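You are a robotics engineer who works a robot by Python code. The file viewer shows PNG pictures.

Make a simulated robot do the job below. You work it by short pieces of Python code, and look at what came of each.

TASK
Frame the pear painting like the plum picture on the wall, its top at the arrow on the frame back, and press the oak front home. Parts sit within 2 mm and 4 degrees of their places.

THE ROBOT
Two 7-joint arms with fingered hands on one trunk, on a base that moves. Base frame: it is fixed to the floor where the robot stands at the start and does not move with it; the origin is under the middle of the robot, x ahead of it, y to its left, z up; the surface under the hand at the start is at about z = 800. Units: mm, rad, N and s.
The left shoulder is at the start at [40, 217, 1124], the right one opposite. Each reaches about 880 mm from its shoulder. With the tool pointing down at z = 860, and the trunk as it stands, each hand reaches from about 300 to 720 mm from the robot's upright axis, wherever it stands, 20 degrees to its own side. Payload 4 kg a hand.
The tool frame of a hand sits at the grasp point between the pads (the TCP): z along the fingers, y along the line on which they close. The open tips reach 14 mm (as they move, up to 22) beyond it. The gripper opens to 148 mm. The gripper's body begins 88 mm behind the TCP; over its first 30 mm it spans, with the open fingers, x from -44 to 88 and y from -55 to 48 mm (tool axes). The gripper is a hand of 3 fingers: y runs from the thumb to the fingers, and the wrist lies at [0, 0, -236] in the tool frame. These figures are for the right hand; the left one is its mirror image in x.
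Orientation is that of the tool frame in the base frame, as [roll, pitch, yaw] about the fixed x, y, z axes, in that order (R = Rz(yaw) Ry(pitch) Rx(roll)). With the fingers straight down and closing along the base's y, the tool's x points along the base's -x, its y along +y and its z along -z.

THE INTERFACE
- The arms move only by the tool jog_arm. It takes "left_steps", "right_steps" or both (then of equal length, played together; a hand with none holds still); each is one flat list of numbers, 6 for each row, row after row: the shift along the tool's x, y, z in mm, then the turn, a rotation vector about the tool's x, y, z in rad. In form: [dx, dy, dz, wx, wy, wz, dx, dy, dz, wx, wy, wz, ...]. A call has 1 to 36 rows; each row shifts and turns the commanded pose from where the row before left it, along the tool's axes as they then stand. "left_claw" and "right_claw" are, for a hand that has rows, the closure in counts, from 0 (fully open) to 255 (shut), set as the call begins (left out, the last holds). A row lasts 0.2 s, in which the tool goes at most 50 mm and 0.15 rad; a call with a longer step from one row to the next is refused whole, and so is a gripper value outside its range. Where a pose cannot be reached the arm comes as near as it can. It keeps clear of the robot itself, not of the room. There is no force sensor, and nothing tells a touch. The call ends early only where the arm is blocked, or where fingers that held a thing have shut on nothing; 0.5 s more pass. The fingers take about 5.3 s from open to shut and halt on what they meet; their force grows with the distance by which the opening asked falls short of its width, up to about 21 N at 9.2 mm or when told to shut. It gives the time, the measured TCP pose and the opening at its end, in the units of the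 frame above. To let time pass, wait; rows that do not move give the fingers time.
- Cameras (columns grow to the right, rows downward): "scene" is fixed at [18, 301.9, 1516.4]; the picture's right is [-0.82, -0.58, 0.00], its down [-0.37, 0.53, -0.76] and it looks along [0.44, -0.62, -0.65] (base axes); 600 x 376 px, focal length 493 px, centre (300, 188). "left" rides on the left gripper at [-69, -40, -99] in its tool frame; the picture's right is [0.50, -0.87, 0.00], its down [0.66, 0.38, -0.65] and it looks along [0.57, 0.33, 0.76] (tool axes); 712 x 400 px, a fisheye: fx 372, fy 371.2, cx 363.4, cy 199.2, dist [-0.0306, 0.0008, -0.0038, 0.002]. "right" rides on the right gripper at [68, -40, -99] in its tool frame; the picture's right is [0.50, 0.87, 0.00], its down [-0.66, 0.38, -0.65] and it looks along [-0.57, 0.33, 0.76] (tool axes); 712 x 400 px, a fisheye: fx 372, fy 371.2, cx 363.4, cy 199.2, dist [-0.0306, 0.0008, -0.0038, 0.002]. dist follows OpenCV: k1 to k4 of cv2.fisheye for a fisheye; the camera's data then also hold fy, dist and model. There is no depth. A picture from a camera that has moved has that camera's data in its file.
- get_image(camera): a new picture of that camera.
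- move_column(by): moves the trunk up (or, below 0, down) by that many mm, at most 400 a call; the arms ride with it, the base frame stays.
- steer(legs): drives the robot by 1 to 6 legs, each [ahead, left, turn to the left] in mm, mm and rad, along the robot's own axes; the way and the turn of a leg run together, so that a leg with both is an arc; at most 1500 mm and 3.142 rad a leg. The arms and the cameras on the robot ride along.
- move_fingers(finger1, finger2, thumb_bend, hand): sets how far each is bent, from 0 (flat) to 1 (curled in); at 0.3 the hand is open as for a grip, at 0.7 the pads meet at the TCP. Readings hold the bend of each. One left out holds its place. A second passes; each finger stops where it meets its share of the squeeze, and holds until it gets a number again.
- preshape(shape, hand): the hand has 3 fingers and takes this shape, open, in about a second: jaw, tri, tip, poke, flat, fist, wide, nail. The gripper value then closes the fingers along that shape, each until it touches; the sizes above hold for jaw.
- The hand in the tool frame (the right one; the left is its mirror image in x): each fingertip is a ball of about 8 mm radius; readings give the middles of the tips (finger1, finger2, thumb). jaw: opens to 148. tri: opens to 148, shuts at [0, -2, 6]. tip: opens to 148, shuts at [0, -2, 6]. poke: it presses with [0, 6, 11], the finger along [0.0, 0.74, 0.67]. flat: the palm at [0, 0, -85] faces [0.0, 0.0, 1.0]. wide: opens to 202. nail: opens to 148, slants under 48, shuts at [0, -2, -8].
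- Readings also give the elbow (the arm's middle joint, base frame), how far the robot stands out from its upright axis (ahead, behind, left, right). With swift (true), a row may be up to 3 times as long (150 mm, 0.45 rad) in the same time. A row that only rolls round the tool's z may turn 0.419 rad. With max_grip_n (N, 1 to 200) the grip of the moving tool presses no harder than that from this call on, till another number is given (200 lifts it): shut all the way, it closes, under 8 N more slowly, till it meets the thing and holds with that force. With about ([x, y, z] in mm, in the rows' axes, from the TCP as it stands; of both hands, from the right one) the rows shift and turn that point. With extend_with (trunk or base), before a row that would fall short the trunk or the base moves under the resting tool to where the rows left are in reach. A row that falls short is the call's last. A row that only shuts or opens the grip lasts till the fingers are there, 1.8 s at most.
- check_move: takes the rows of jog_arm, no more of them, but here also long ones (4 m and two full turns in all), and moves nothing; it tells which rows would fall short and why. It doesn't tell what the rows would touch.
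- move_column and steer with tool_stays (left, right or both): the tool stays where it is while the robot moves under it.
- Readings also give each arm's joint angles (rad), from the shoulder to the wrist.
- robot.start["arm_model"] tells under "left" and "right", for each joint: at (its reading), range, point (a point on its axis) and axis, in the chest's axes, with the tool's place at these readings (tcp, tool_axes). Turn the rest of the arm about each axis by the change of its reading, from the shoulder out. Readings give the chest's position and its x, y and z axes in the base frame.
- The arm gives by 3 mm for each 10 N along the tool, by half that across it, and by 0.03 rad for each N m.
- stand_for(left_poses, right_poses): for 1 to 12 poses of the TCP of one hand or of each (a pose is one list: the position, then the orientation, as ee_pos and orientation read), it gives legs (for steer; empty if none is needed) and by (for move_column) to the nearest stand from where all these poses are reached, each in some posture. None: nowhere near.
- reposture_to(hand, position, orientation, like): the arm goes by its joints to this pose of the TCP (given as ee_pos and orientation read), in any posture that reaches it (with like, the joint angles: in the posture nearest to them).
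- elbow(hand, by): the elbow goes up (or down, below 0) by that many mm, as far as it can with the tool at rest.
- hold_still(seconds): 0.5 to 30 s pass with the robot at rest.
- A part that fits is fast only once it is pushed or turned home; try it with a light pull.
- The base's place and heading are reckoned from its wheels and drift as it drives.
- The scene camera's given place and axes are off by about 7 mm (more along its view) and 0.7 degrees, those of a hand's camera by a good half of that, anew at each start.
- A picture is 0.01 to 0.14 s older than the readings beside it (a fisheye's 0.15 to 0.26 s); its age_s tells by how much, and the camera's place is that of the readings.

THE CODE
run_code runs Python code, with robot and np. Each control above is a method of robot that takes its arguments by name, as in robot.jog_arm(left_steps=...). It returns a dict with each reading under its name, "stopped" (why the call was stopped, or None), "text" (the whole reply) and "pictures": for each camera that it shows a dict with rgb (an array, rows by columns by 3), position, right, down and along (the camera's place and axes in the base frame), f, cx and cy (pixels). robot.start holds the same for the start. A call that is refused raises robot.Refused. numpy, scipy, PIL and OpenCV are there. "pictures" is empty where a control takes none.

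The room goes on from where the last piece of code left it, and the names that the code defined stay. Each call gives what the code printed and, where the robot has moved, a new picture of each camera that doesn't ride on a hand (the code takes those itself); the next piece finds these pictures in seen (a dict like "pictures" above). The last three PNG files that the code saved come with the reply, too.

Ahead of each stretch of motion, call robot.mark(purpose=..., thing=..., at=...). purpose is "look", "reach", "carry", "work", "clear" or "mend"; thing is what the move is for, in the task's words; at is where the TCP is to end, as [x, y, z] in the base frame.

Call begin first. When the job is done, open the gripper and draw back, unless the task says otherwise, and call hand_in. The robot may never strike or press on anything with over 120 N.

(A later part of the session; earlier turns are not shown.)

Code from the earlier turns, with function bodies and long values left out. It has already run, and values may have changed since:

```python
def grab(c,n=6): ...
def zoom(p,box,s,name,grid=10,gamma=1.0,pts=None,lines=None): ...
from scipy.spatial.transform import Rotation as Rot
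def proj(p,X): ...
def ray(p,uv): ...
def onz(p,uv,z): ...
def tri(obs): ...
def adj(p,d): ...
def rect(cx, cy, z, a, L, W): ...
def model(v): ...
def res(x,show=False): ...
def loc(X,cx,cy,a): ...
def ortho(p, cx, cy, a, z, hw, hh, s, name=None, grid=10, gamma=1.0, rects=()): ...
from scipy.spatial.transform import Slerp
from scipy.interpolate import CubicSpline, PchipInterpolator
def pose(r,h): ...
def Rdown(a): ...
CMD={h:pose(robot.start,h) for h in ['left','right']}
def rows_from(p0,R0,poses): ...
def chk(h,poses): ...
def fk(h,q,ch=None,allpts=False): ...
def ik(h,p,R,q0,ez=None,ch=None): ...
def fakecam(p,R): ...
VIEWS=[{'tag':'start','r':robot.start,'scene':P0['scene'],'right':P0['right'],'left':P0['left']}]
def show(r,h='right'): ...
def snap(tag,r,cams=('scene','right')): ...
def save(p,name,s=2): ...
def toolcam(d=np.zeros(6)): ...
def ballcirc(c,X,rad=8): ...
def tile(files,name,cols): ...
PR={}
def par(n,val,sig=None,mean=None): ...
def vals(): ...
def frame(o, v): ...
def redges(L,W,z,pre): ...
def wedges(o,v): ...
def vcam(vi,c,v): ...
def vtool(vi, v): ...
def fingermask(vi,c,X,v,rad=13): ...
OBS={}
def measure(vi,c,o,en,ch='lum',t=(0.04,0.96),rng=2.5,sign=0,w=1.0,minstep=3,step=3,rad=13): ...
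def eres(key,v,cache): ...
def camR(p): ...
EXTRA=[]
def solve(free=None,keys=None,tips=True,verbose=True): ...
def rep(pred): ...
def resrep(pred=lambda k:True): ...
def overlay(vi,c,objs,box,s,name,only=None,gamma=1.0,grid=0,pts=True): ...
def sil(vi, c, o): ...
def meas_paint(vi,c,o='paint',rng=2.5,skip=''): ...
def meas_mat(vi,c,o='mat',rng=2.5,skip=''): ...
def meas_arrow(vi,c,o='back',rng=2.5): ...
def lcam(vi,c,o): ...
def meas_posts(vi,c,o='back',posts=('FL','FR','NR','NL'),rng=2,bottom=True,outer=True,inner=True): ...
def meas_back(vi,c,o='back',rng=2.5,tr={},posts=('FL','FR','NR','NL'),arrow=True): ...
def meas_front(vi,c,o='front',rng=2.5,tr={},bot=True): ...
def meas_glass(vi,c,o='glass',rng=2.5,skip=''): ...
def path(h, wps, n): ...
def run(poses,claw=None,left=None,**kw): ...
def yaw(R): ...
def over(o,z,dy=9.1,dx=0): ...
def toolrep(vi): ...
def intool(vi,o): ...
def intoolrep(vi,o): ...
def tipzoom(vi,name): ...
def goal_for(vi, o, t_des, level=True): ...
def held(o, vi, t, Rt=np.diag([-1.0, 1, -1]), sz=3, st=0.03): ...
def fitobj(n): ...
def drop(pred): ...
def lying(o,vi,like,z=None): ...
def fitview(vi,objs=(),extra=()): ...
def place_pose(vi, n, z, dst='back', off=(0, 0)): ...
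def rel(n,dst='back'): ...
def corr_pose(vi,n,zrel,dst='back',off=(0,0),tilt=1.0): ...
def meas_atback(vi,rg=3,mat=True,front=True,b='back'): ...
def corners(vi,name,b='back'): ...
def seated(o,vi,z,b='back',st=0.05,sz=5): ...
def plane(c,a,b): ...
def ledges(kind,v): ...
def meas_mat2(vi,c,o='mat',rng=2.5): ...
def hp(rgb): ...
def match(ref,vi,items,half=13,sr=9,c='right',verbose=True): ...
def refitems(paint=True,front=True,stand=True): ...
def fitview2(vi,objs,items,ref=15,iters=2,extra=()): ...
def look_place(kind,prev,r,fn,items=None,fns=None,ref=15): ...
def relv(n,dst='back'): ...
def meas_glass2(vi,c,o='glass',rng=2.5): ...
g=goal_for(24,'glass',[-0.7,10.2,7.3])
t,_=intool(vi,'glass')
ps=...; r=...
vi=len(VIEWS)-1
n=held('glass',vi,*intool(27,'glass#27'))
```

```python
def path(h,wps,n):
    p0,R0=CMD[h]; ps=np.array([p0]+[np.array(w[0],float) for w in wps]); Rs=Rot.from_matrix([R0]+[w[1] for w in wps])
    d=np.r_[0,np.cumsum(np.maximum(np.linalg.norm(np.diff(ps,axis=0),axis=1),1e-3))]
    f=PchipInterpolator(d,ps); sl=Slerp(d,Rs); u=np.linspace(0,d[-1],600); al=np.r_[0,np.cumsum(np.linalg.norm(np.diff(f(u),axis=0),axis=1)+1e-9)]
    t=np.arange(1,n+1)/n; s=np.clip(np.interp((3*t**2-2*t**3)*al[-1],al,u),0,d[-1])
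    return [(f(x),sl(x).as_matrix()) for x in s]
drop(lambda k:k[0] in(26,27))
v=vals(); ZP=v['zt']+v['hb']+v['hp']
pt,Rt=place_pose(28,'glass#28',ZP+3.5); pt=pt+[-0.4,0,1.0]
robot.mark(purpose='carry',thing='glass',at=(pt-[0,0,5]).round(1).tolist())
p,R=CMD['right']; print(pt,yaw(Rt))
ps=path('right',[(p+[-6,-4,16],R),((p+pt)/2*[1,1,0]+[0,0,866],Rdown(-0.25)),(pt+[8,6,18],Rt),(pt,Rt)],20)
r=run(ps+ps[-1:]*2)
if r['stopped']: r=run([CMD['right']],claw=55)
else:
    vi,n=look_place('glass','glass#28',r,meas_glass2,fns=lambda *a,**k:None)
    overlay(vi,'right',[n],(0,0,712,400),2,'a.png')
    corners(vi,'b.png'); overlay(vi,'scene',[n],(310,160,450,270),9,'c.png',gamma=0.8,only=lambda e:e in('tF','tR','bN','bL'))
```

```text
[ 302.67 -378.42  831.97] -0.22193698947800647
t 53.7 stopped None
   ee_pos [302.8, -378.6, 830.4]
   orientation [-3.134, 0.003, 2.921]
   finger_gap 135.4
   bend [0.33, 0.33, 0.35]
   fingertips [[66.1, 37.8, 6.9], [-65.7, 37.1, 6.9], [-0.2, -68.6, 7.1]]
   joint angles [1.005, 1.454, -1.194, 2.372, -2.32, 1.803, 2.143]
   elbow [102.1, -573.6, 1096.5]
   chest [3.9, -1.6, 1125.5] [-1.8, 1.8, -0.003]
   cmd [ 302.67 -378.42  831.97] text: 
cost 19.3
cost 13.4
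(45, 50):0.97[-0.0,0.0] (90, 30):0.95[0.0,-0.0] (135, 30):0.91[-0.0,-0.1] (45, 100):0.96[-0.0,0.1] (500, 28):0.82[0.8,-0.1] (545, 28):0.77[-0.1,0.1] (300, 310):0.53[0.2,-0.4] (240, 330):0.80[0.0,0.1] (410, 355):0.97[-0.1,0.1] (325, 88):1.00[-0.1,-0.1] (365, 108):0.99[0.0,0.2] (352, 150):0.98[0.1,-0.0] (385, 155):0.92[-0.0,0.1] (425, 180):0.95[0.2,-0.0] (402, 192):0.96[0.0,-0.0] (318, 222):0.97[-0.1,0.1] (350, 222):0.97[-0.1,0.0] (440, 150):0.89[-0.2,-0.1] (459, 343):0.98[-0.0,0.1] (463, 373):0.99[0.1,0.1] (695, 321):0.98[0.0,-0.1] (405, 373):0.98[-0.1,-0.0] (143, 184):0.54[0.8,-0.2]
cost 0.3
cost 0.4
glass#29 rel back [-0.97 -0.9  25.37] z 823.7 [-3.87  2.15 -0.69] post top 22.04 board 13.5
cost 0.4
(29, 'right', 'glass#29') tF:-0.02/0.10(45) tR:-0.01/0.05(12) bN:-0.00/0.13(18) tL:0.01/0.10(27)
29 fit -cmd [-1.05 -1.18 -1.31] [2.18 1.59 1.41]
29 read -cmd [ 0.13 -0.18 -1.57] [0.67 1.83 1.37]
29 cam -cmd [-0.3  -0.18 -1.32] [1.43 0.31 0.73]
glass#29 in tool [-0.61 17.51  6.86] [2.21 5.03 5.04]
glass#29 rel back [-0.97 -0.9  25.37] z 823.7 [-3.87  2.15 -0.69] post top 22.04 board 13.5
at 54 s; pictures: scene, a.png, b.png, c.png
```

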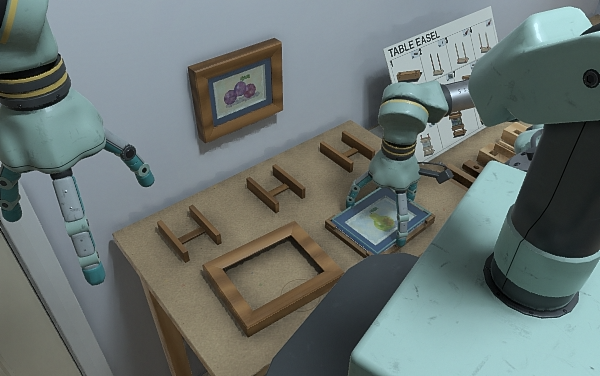

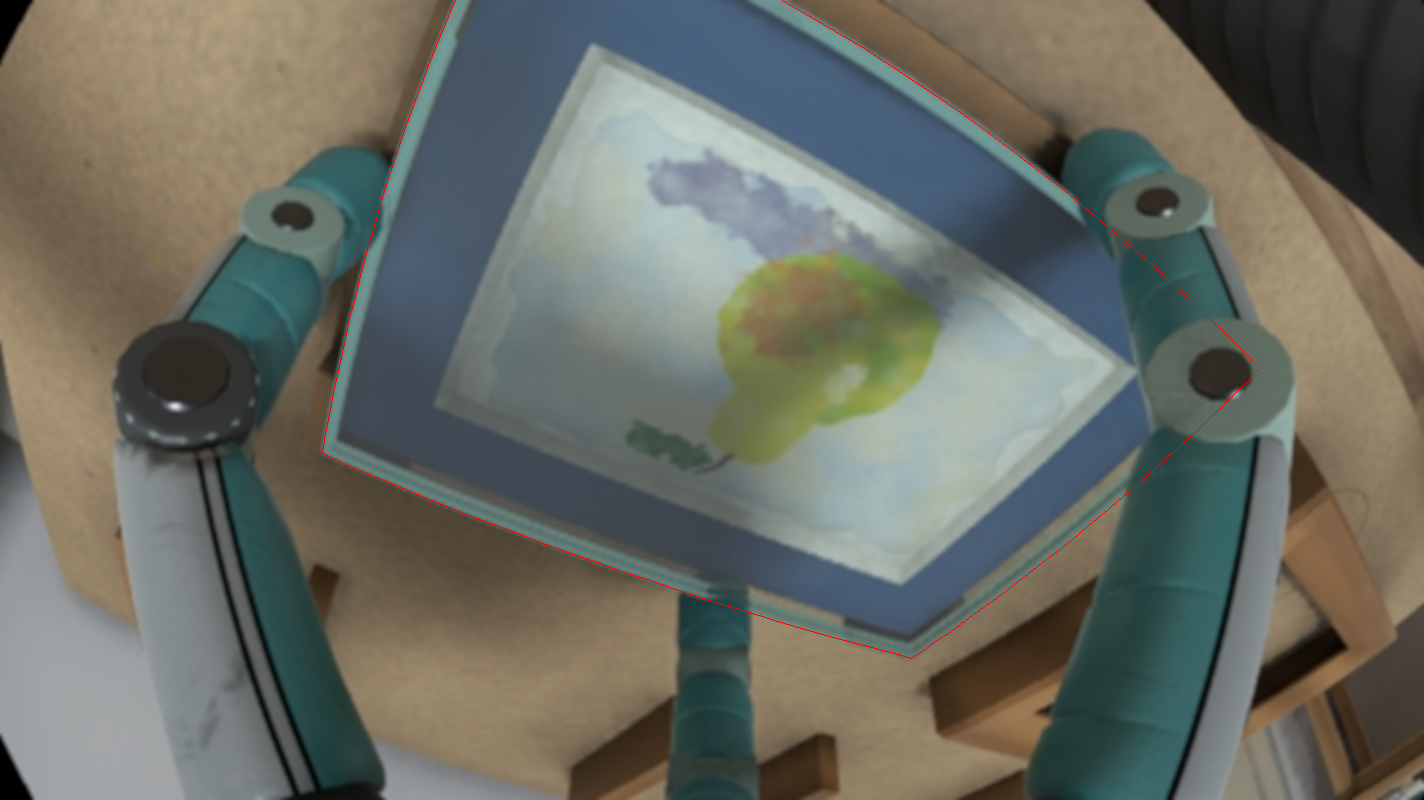

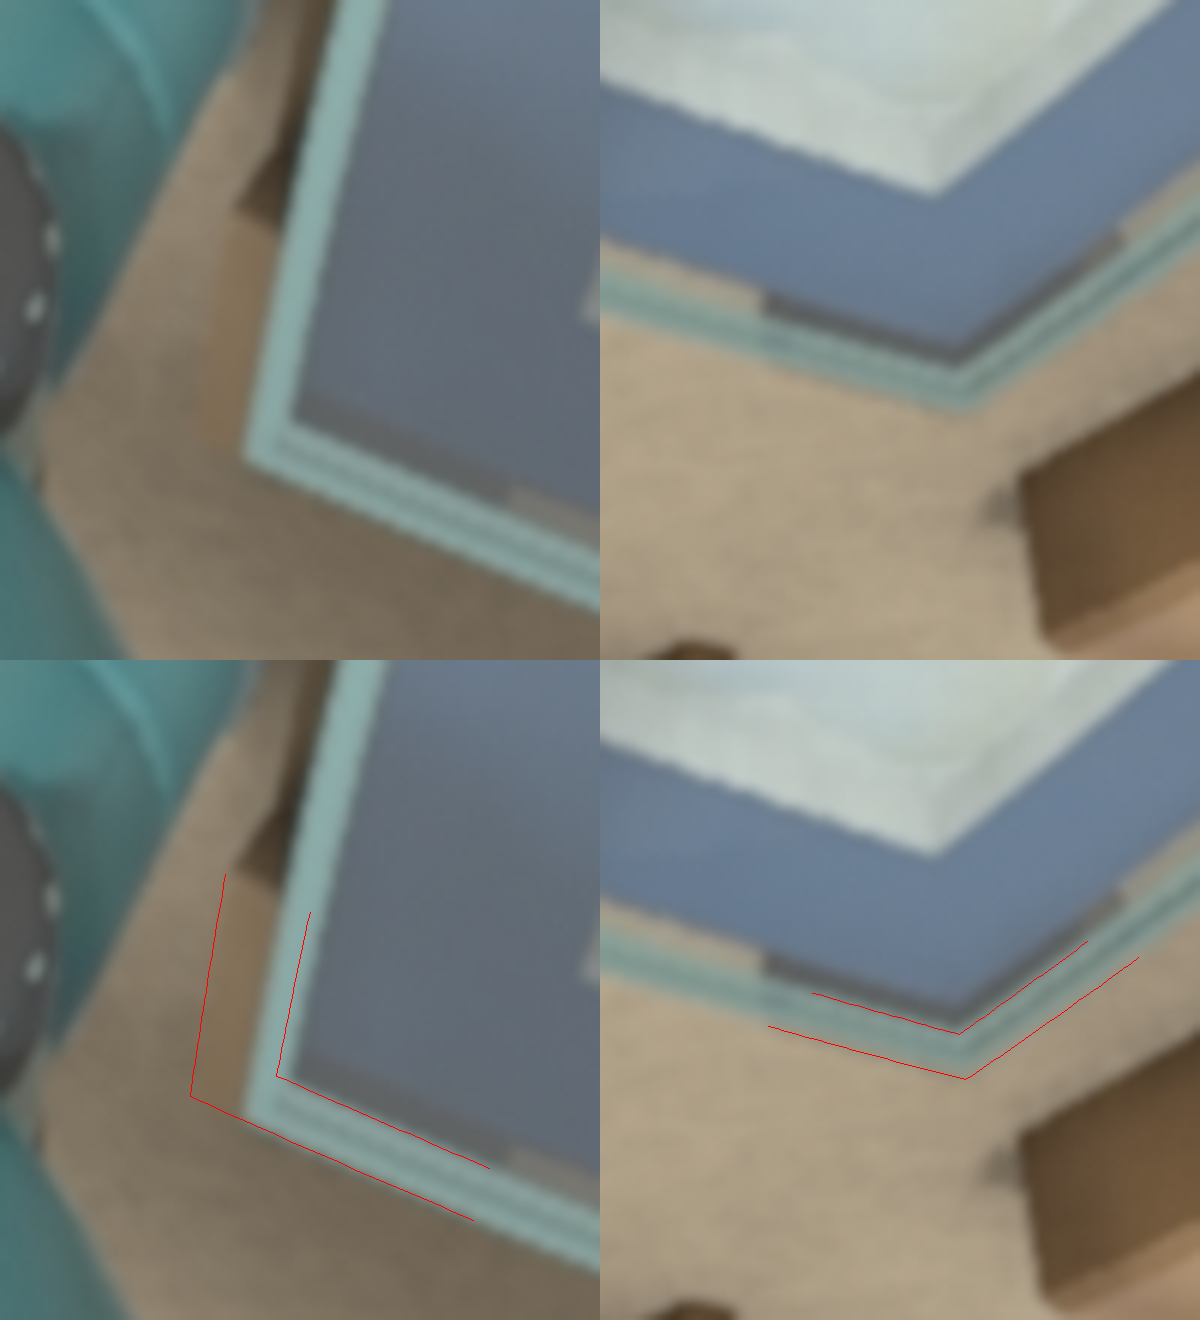

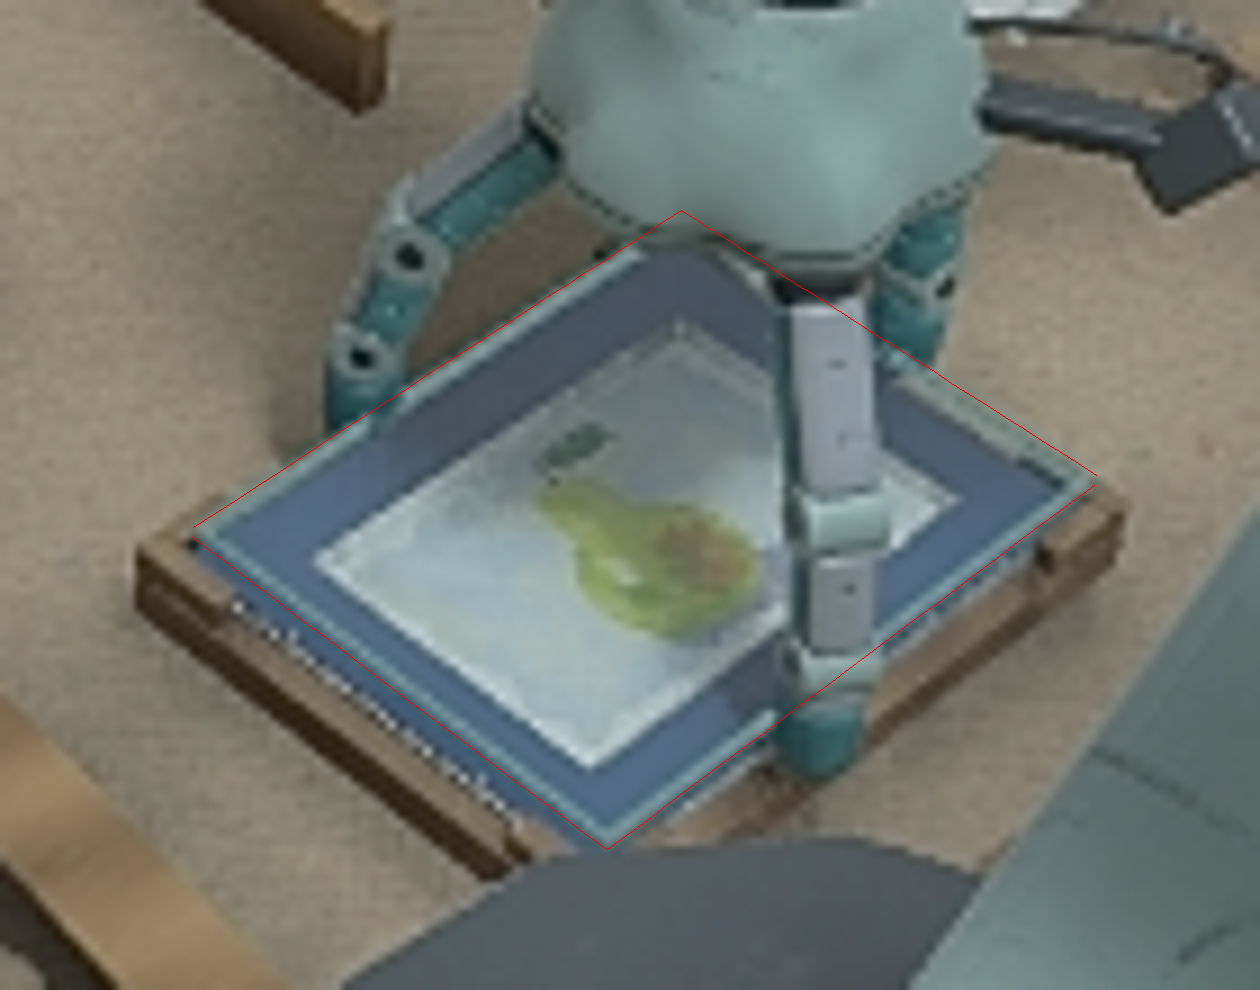

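```python
g=corr_pose(29,'glass#29',22.3,off=(0.0,0.1),tilt=0.5); print(g[0]-CMD['right'][0])
ps=path('right',[g],2); r=run(ps+ps[-1:]*2)
nof=lambda *a,**k:None
vi,n=look_place('glass','glass#29',r,meas_glass2,fns=nof)
```

```text
[ 1.16  0.75 -3.11]
t 54.5 stopped None
   ee_pos [303.0, -377.2, 828.4]
   orientation [-3.134, 0.001, 2.921]
   finger_gap 135.6
   bend [0.33, 0.33, 0.35]
   fingertips [[66.1, 37.8, 6.9], [-65.7, 37.1, 6.9], [-0.2, -68.6, 7.1]]
   joint angles [1.002, 1.449, -1.196, 2.367, -2.323, 1.799, 2.143]
   elbow [107.1, -577.1, 1096.6]
   chest [3.5, -1.4, 1125.5] [-1.8, 1.8, -0.003]
   cmd [ 303.83 -377.67  828.86] text: 
cost 25.2
cost 25.2
(45, 50):0.97[-0.0,0.1] (90, 30):0.97[0.0,0.1] (135, 30):0.92[0.1,0.0] (45, 100):0.95[0.0,0.2] (500, 28):0.80[0.4,-0.1] (545, 28):0.78[-0.0,0.3] (300, 310):0.65[0.0,-0.2] (240, 330):0.85[0.0,0.1] (410, 355):0.97[-0.0,0.0] (325, 88):1.00[0.0,-0.1] (365, 108):0.99[0.1,0.1] (352, 150):0.98[0.1,-0.1] (385, 155):0.93[-0.1,0.0] (425, 180):0.95[0.2,-0.2] (402, 192):0.95[-0.0,-0.2] (318, 222):0.97[-0.2,0.1] (350, 222):0.98[-0.1,-0.0] (440, 150):0.91[-0.2,0.2] (459, 343):0.97[-0.0,0.2] (463, 373):0.99[0.0,0.1] (695, 321):0.99[0.1,-0.1] (405, 373):0.98[-0.2,0.1] (326, 354):0.58[2.2,-0.9] (143, 184):0.54[-0.7,-0.4]
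cost 0.4
cost 0.4
glass#30 rel back [-0.17  0.41 22.92] z 821.25 [-4.29  2.95 -4.3 ] post top 22.04 board 13.5
cost 0.4
(30, 'right', 'glass#30') tF:-0.00/0.06(44) tR:-0.01/0.06(12) bN:0.01/0.13(18) tL:-0.02/0.12(28)
30 fit -cmd [-1.41 -0.66 -0.51] [0.95 4.35 0.68]
30 read -cmd [-0.83  0.47 -0.46] [-0.55  5.25  0.68]
30 cam -cmd [-0.61  0.6   0.33] [0.5  5.25 0.67]
glass#30 in tool [-0.9  17.41  7.01] [1.63 4.47 1.47]
glass#30 rel back [-0.17  0.41 22.92] z 821.25 [-4.29  2.95 -4.3 ] post top 22.04 board 13.5
at 55 s; pictures: scene
```

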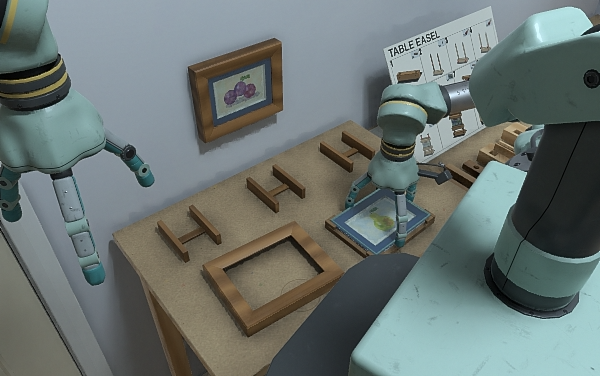

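```python
p,R=CMD['right']
ps=path('right',[(p+[0.0,-0.35,-2.2],Rot.from_rotvec([0,0,0.003]).as_matrix()@R)],2); r=run(ps+ps[-1:]*2)
vi,n=look_place('glass','glass#30',r,meas_glass2,fns=nof)
t,w=relv(n)
if abs(t[0])+75*abs(w[2])<0.9 and abs(t[1])+55*abs(w[2])<0.9:
    robot.mark(purpose='clear',thing='glass',at=CMD['right'][0].round(1).tolist())
    r=run([CMD['right']]*2,claw=55)
    v=snap('releaseG',r); vi=len(VIEWS)-1; vcam(vi,'right',vals())
    for i in range(6): PR[f'v{vi}right.{i}'][2]*=2
    fitview2(vi,[],refitems())
    n=seated('glass',vi,19.6)
    for rg in(7,2): meas_glass2(vi,'right',n,rng=rg); fitobj(n)
    resrep(lambda k:k[0]==vi); toolrep(vi); rel(n)
    overlay(vi,'right',[n],(0,0,712,400),2,'a.png'); corners(vi,'b.png'); zoom(v['scene'],(310,160,450,270),9,'c.png',grid=0,gamma=0.8)
```

```text
t 55.4 stopped None
   ee_pos [303.4, -377.1, 827.9]
   orientation [-3.138, 0.004, 2.921]
   finger_gap 135.6
   bend [0.33, 0.33, 0.35]
   fingertips [[66.1, 37.8, 6.9], [-65.7, 37.1, 6.9], [-0.2, -68.6, 7.1]]
   joint angles [1.0, 1.449, -1.196, 2.363, -2.32, 1.792, 2.143]
   elbow [107.1, -577.1, 1096.6]
   chest [3.0, -0.5, 1123.8] [-1.8, 1.8, -0.003]
   cmd [ 303.83 -378.02  826.66] text: 
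cost 28.1
cost 22.5
(45, 50):0.98[-0.1,0.1] (90, 30):0.96[0.0,0.1] (135, 30):0.94[0.0,0.1] (45, 100):0.96[-0.1,0.2] (500, 28):0.85[0.2,0.0] (545, 28):0.76[0.2,0.4] (300, 310):0.66[-0.1,-0.1] (240, 330):0.85[0.0,0.2] (410, 355):0.97[0.0,0.0] (325, 88):0.99[-0.0,-0.2] (365, 108):0.99[0.0,0.0] (352, 150):0.98[0.0,-0.2] (385, 155):0.93[-0.1,-0.0] (425, 180):0.95[0.2,-0.3] (402, 192):0.95[-0.0,-0.2] (318, 222):0.97[-0.2,0.1] (350, 222):0.98[-0.1,-0.0] (440, 150):0.91[-0.2,0.2] (459, 343):0.98[0.0,0.2] (463, 373):0.99[0.0,0.1] (695, 321):1.00[0.0,-0.1] (405, 373):0.98[-0.2,0.0] (326, 354):0.55[1.4,-0.3] (143, 184):0.47[1.6,-0.2]
cost 0.3
cost 0.4
glass#31 rel back [ 0.1   0.57 22.3 ] z 820.62 [-2.56  2.86 -1.71] post top 22.04 board 13.5
cost 0.4
(31, 'right', 'glass#31') tF:-0.02/0.10(45) tR:0.02/0.05(12) bN:0.06/0.13(19) tL:0.01/0.08(28)
31 fit -cmd [-1.   -0.14  1.07] [ 3.23  3.64 -1.5 ]
31 read -cmd [-0.43  0.92  1.24] [ 2.69  1.45 -2.3 ]
31 cam -cmd [-0.86  0.2   0.7 ] [ 3.55  2.61 -1.75]
glass#31 in tool [-0.84 17.29  7.05] [0.98 4.59 3.24]
glass#31 rel back [ 0.1   0.57 22.3 ] z 820.62 [-2.56  2.86 -1.71] post top 22.04 board 13.5
t 57.0 stopped None
   ee_pos [304.3, -378.0, 825.8]
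   orientation [-3.135, 0.002, 2.922]
   finger_gap 157.6
   bend [0.25, 0.26, 0.18]
   fingertips [[76.0, 43.4, 3.3], [-76.0, 44.1, 2.6], [0.4, -86.7, 3.8]]
   joint angles [0.997, 1.445, -1.197, 2.365, -2.328, 1.794, 2.147]
   elbow [106.5, -572.5, 1093.7]
   chest [4.8, -1.0, 1124.8] [-1.8, 1.8, -0.003]
   cmd [ 303.83 -378.02  826.66] text: 
cost 21.7
cost 17.8
(45, 50):0.97[-0.1,-0.0] (90, 30):0.97[-0.0,0.0] (135, 30):0.82[-0.0,0.0] (45, 100):0.96[-0.0,0.0] (35, 160):0.69[0.2,0.3] (500, 28):0.88[0.4,0.0] (300, 310):0.73[0.1,0.3] (240, 330):0.83[-0.1,0.1] (410, 355):0.97[-0.1,0.0] (325, 88):0.99[-0.1,-0.2] (365, 108):0.99[0.0,0.1] (352, 150):0.98[0.0,-0.1] (385, 155):0.93[-0.0,0.1] (425, 180):0.94[0.2,-0.2] (402, 192):0.95[-0.0,-0.1] (318, 222):0.97[-0.2,0.0] (350, 222):0.98[-0.1,-0.1] (440, 150):0.91[-0.2,0.3] (459, 343):0.97[0.0,0.1] (463, 373):0.99[-0.0,0.0] (405, 373):0.98[-0.3,-0.1] (326, 354):0.73[0.6,-0.2] (143, 184):0.84[1.4,-0.1]
cost 2.1
cost 2.1
(32, 'right', 'glass#32') tF:-0.11/0.14(57) tR:-0.03/0.29(51) bN:-0.03/0.11(26) tL:0.15/0.20(32)
32 fit -cmd [-0.97 -0.15 -1.06] [ 0.45  3.99 -1.26]
32 read -cmd [ 0.47  0.02 -0.86] [ 0.2   4.05 -1.31]
32 cam -cmd [-1.15 -0.17 -1.27] [-0.74  3.66 -2.28]
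glass#32 rel back [ 0.78  0.49 19.57] z 817.89 [ 1.74  2.69 -3.63] post top 22.04 board 13.5
at 57 s; pictures: scene, a.png, b.png, c.png
```

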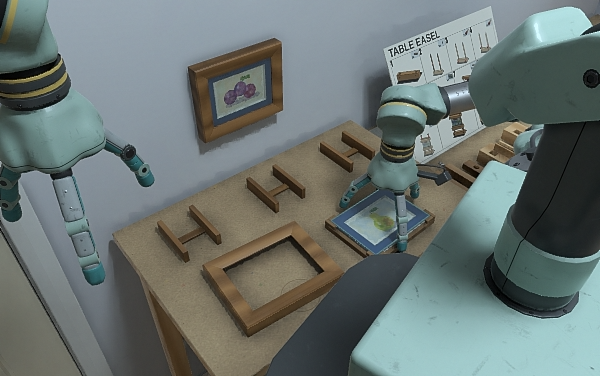

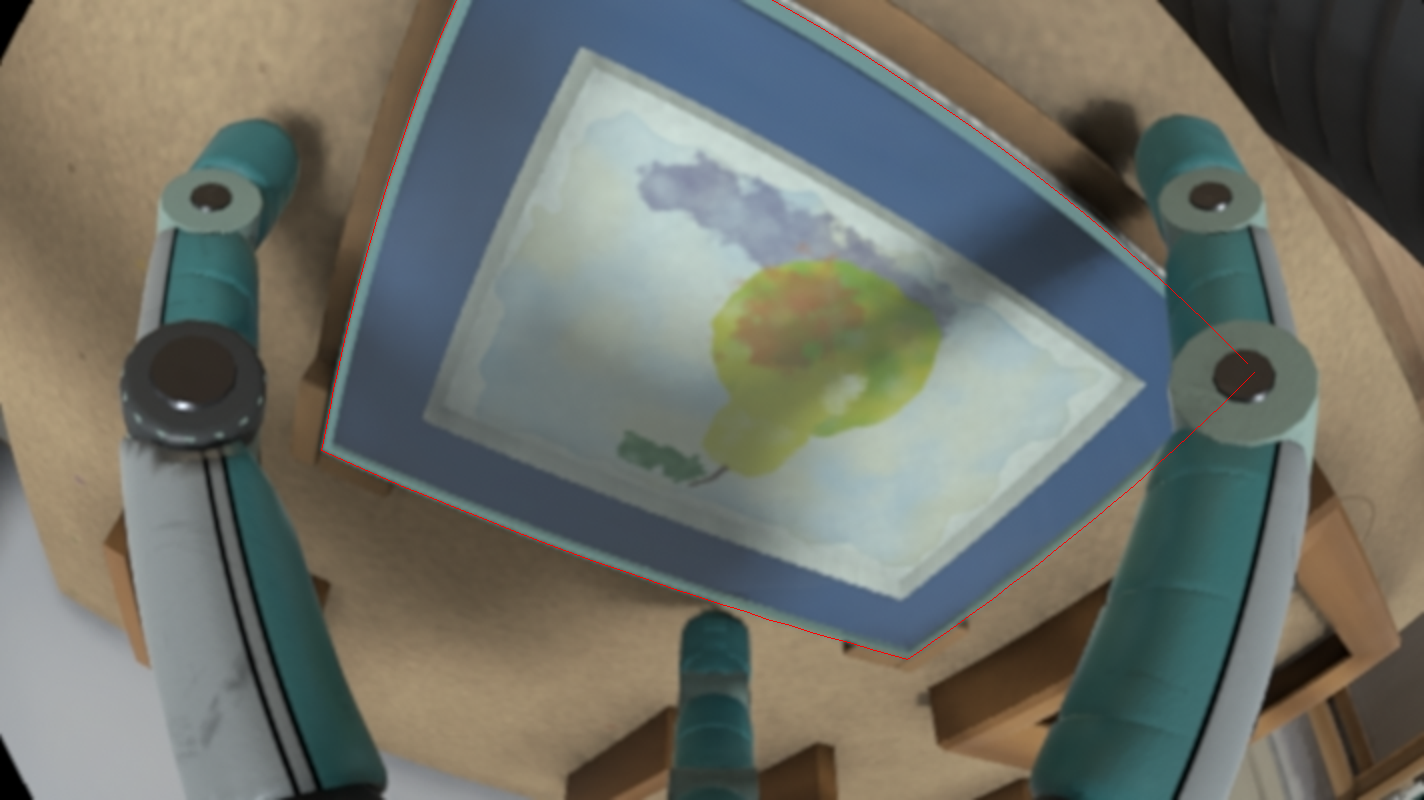

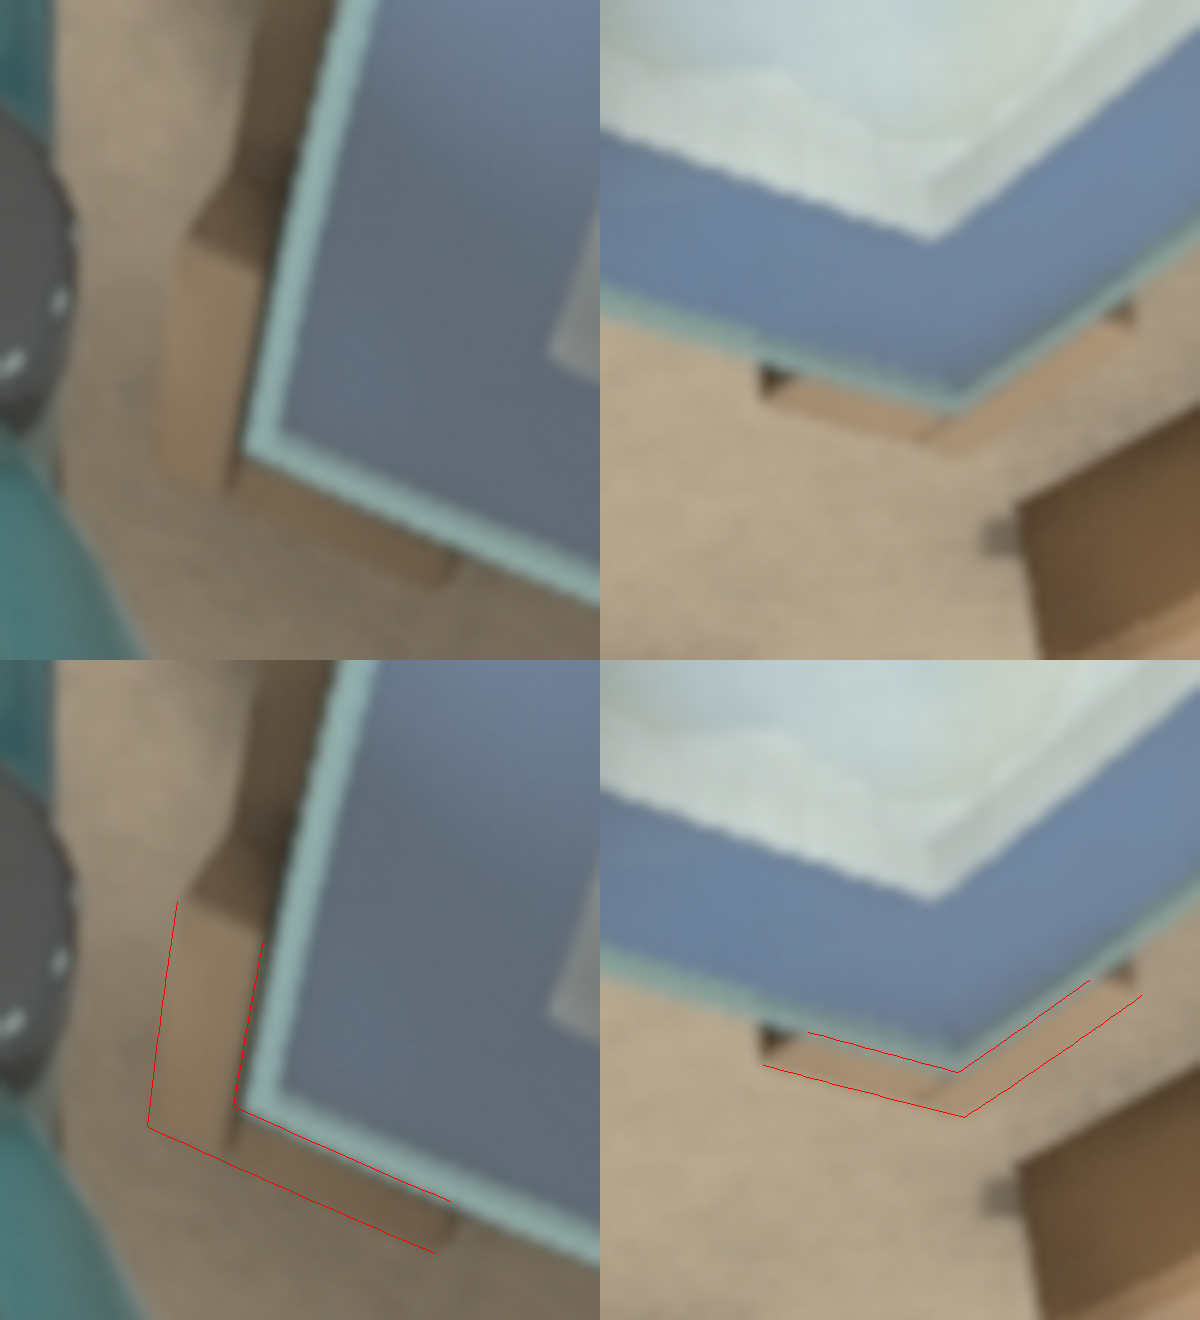

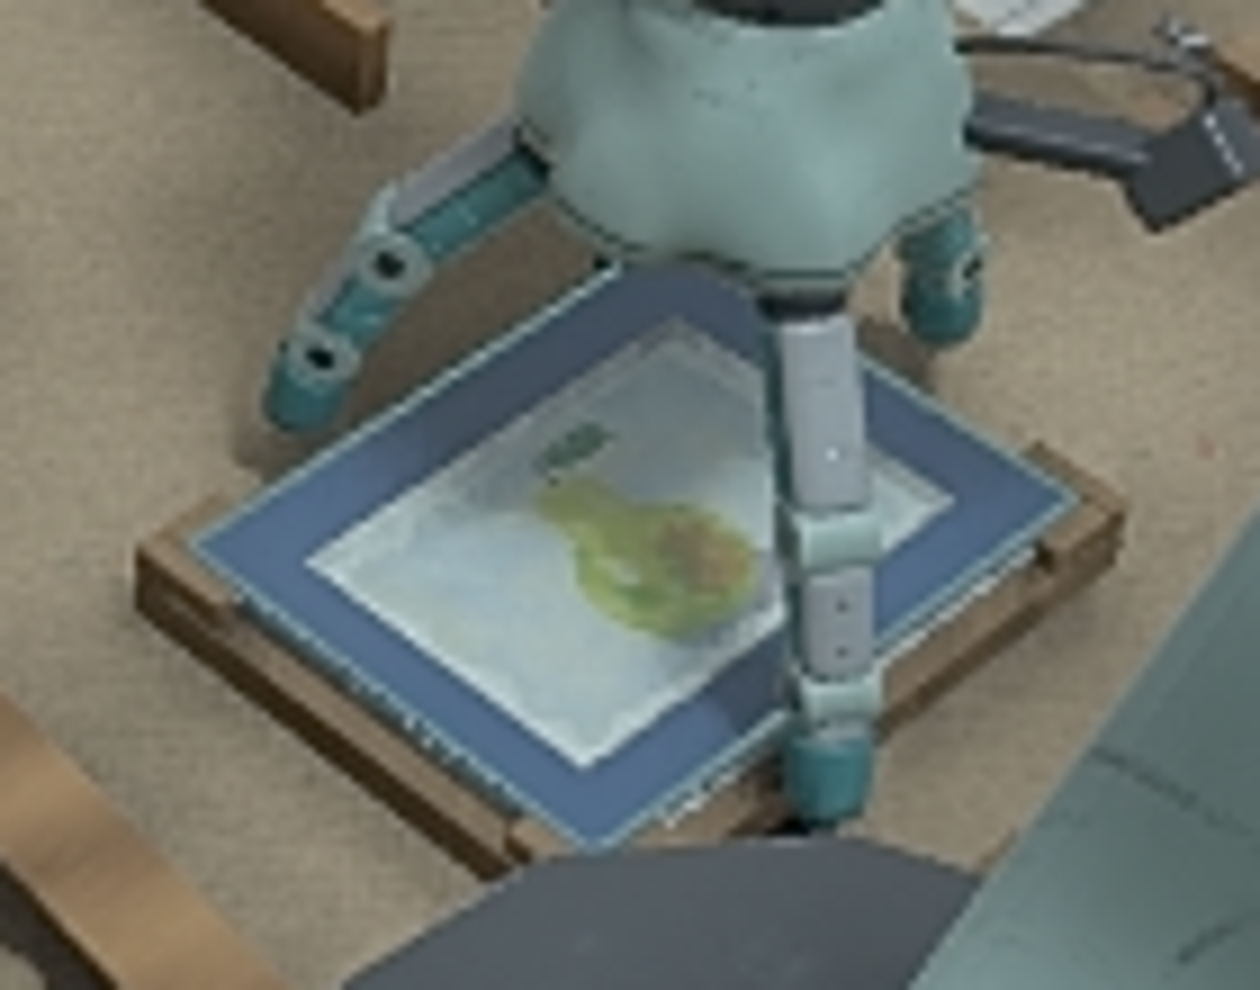

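```python
vi=32
n=seated('mat',vi,16.54,st=0.002,sz=0.2)
for rg in(4,2):
    for e in 'FRNL': measure(vi,'right',n,'w'+e,'blue',rng=rg,sign=-1,minstep=8,w=0.7)
    fitobj(n)
rel(n)
# plum picture
for o,(x,y) in {'front#w':(653.5,-351),'mat#w':(641,-348)}.items():
    par(o+'.x',x); par(o+'.y',y); par(o+'.z',1000.5); par(o+'.a',-0.248,0.01); par(o+'.ry',-np.pi/2,0.003)
overlay(32,'scene',['front#w','mat#w'],(180,28,295,150),8,'a.png',only=lambda e:True)
overlay(1,'right',['front#w','mat#w'],(235,230,405,400),6,'b.png',only=lambda e:True)
```

```text
cost 0.8
cost 0.8
mat#32 rel back [ 0.55  0.81 16.43] z 814.75 [-0.05  0.2  -0.37] post top 22.04 board 13.5
at 57 s; pictures: a.png, b.png
```

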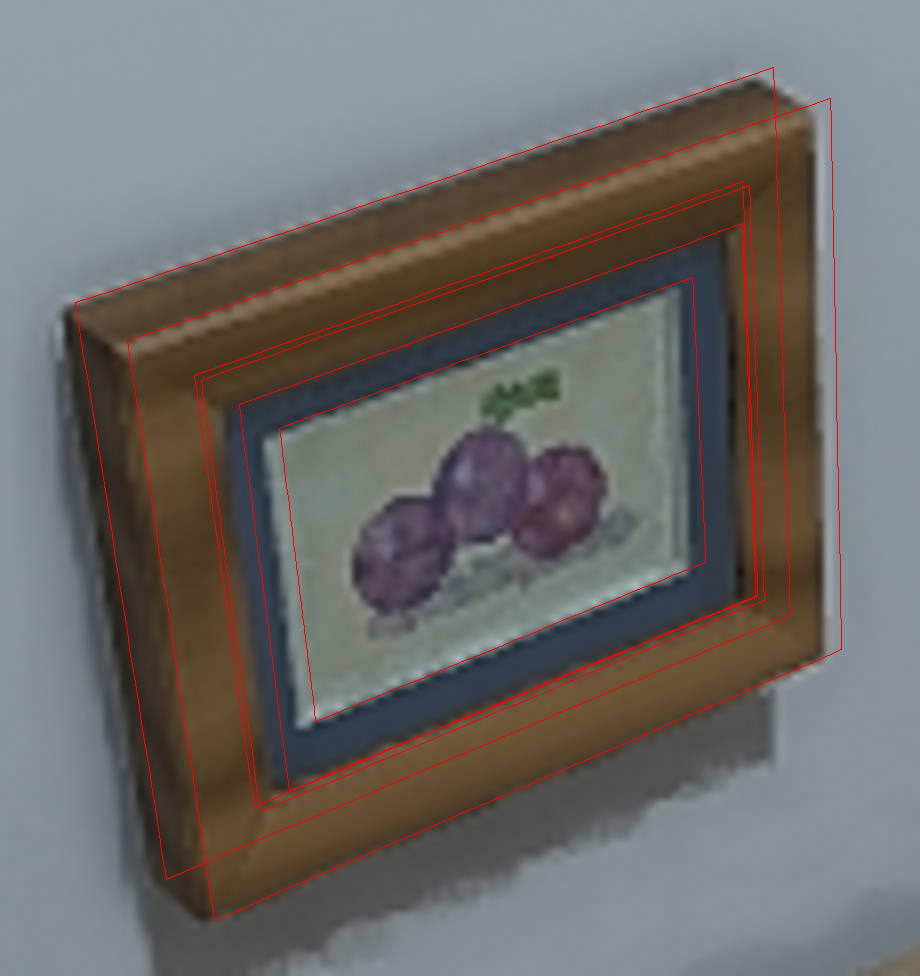

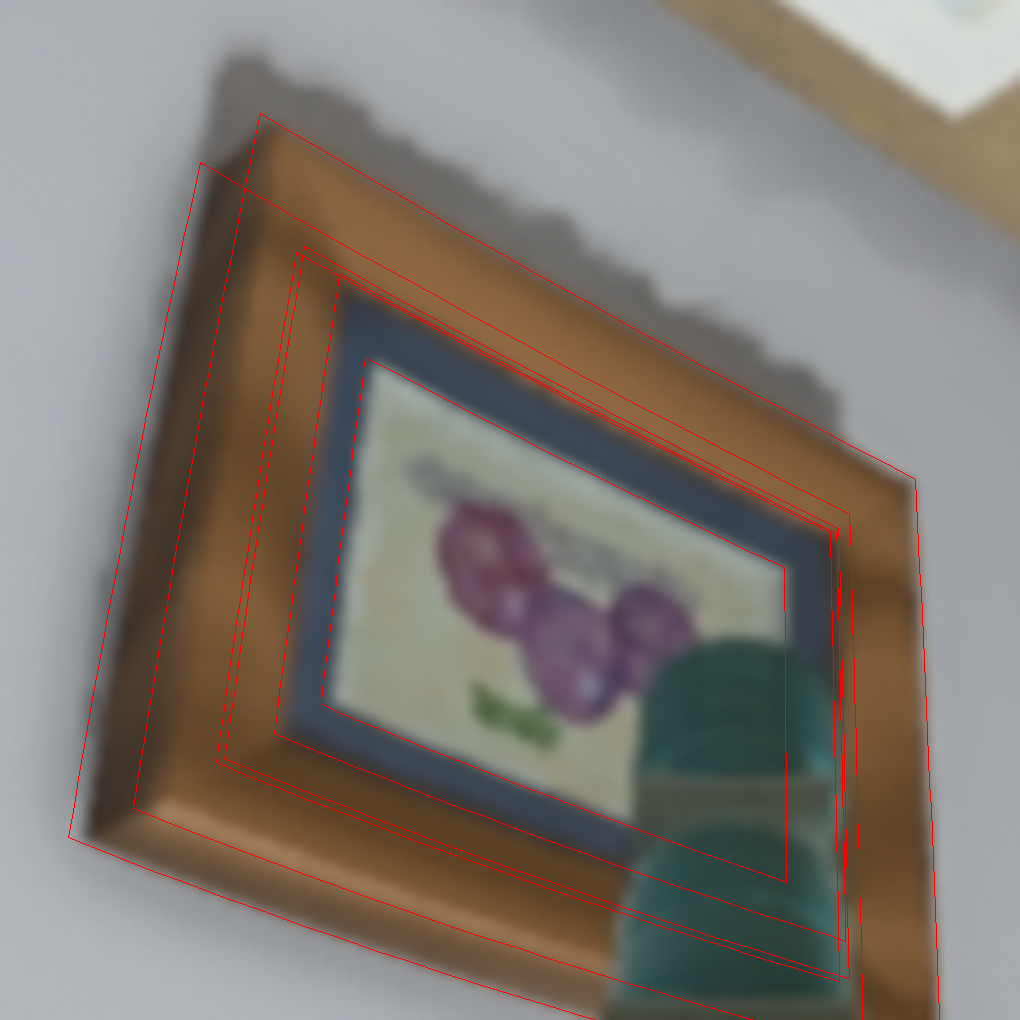

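```python
for o in('front#w','mat#w'): PR[o+'.x'][0]+=3; PR[o+'.y'][0]+=2; PR[o+'.z'][0]-=1.5
def conc(v):
    p,R=frame('front#w',v); q,_=frame('mat#w',v); d=R.T@(q-p); return [d[0]/0.05,d[1]/0.05,(v['front#w.a']-v['mat#w.a'])/1e-4]
for rg in(3,1.5):
    for vi,c in[(32,'scene'),(1,'right')]:
        for e in 'FRNL':
            if c=='right' and e=='L': continue
            t=(0.08,0.92) if c=='scene' or e=='R' else ((0.55,0.95) if e=='F' else (0.05,0.8))
            measure(vi,c,'mat#w','w'+e,'blue',t=t,rng=rg,sign=-1,minstep=6,rad=1)
            measure(vi,c,'front#w','w'+e,'red',t=t,rng=rg,sign=-1,minstep=4,w=0.7,rad=1)
        for en in sil(vi,c,'front#w'):
            if en[0]=='b': measure(vi,c,'front#w',en,'blue',t=(0.55,0.95) if (c=='right' and en=='bF') else (0.1,0.9),rng=rg,sign=-1,w=0.7,rad=1)
    EXTRA[:]=[conc]; solve(free=[k for k in PR if '#w' in k],keys=[k for k in OBS if '#w' in k[2]],tips=False); EXTRA[:]=[]
resrep(lambda k:'#w' in k[2]); print('mat underside in plum front frame',relv('mat#w','front#w')[0],'tm',PR['tm'][0],'fih',PR['fih'][0])
overlay(32,'scene',['front#w','mat#w'],(180,28,295,150),8,'a.png')
drop(lambda k:'#w' in k[2])
p,R=CMD['right']; pt,Rt=over('front',836,6)
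ps=path('right',[(p+[2,4,24],R),((p+pt)/2*[1,1,0]+[0,0,864],Rdown(-0.28)),(pt,Rt)],13)
c=robot.check_move(right_steps=rows_from(*CMD['right'],ps+[(pt-[0,0,28],Rt)])); print(c['text'])
zoom(VIEWS[32]['right'],(455,225,712,380),6,'b.png',grid=0,gamma=0.8)
zoom(VIEWS[3]['right'],(560,0,712,225),5,'c.png',grid=0,gamma=0.8)
```

```text
cost 15.0
cost 15.0
(32, 'scene', 'mat#w') wF:-0.37/0.14(15) wR:-0.01/0.09(9) wN:-0.15/0.13(14) wL:-0.02/0.08(10)
(32, 'scene', 'front#w') wF:-0.26/0.10(18) wR:-0.00/0.05(12) wN:-0.15/0.11(17) wL:0.04/0.04(13) bF:-0.15/0.09(24) bL:-0.22/0.15(19)
(1, 'right', 'mat#w') wF:-0.10/0.14(11) wR:0.10/0.16(16) wN:-0.21/0.20(19)
(1, 'right', 'front#w') wF:-0.02/0.12(14) wR:0.00/0.10(21) wN:-0.67/0.17(23) bF:0.39/0.08(20) bR:-0.42/0.24(30)
mat underside in plum front frame [-0.01 -0.   13.35] tm 2.919489487741547 fih 20.955249768370187
every row is in reach
right fingertips at the last pose, as now bent (base frame): [[337.0, -72.0, 803.0], [481.0, -122.0, 804.0], [366.0, -221.0, 804.0]]
at 57 s; pictures: scene, a.png, b.png, c.png
```

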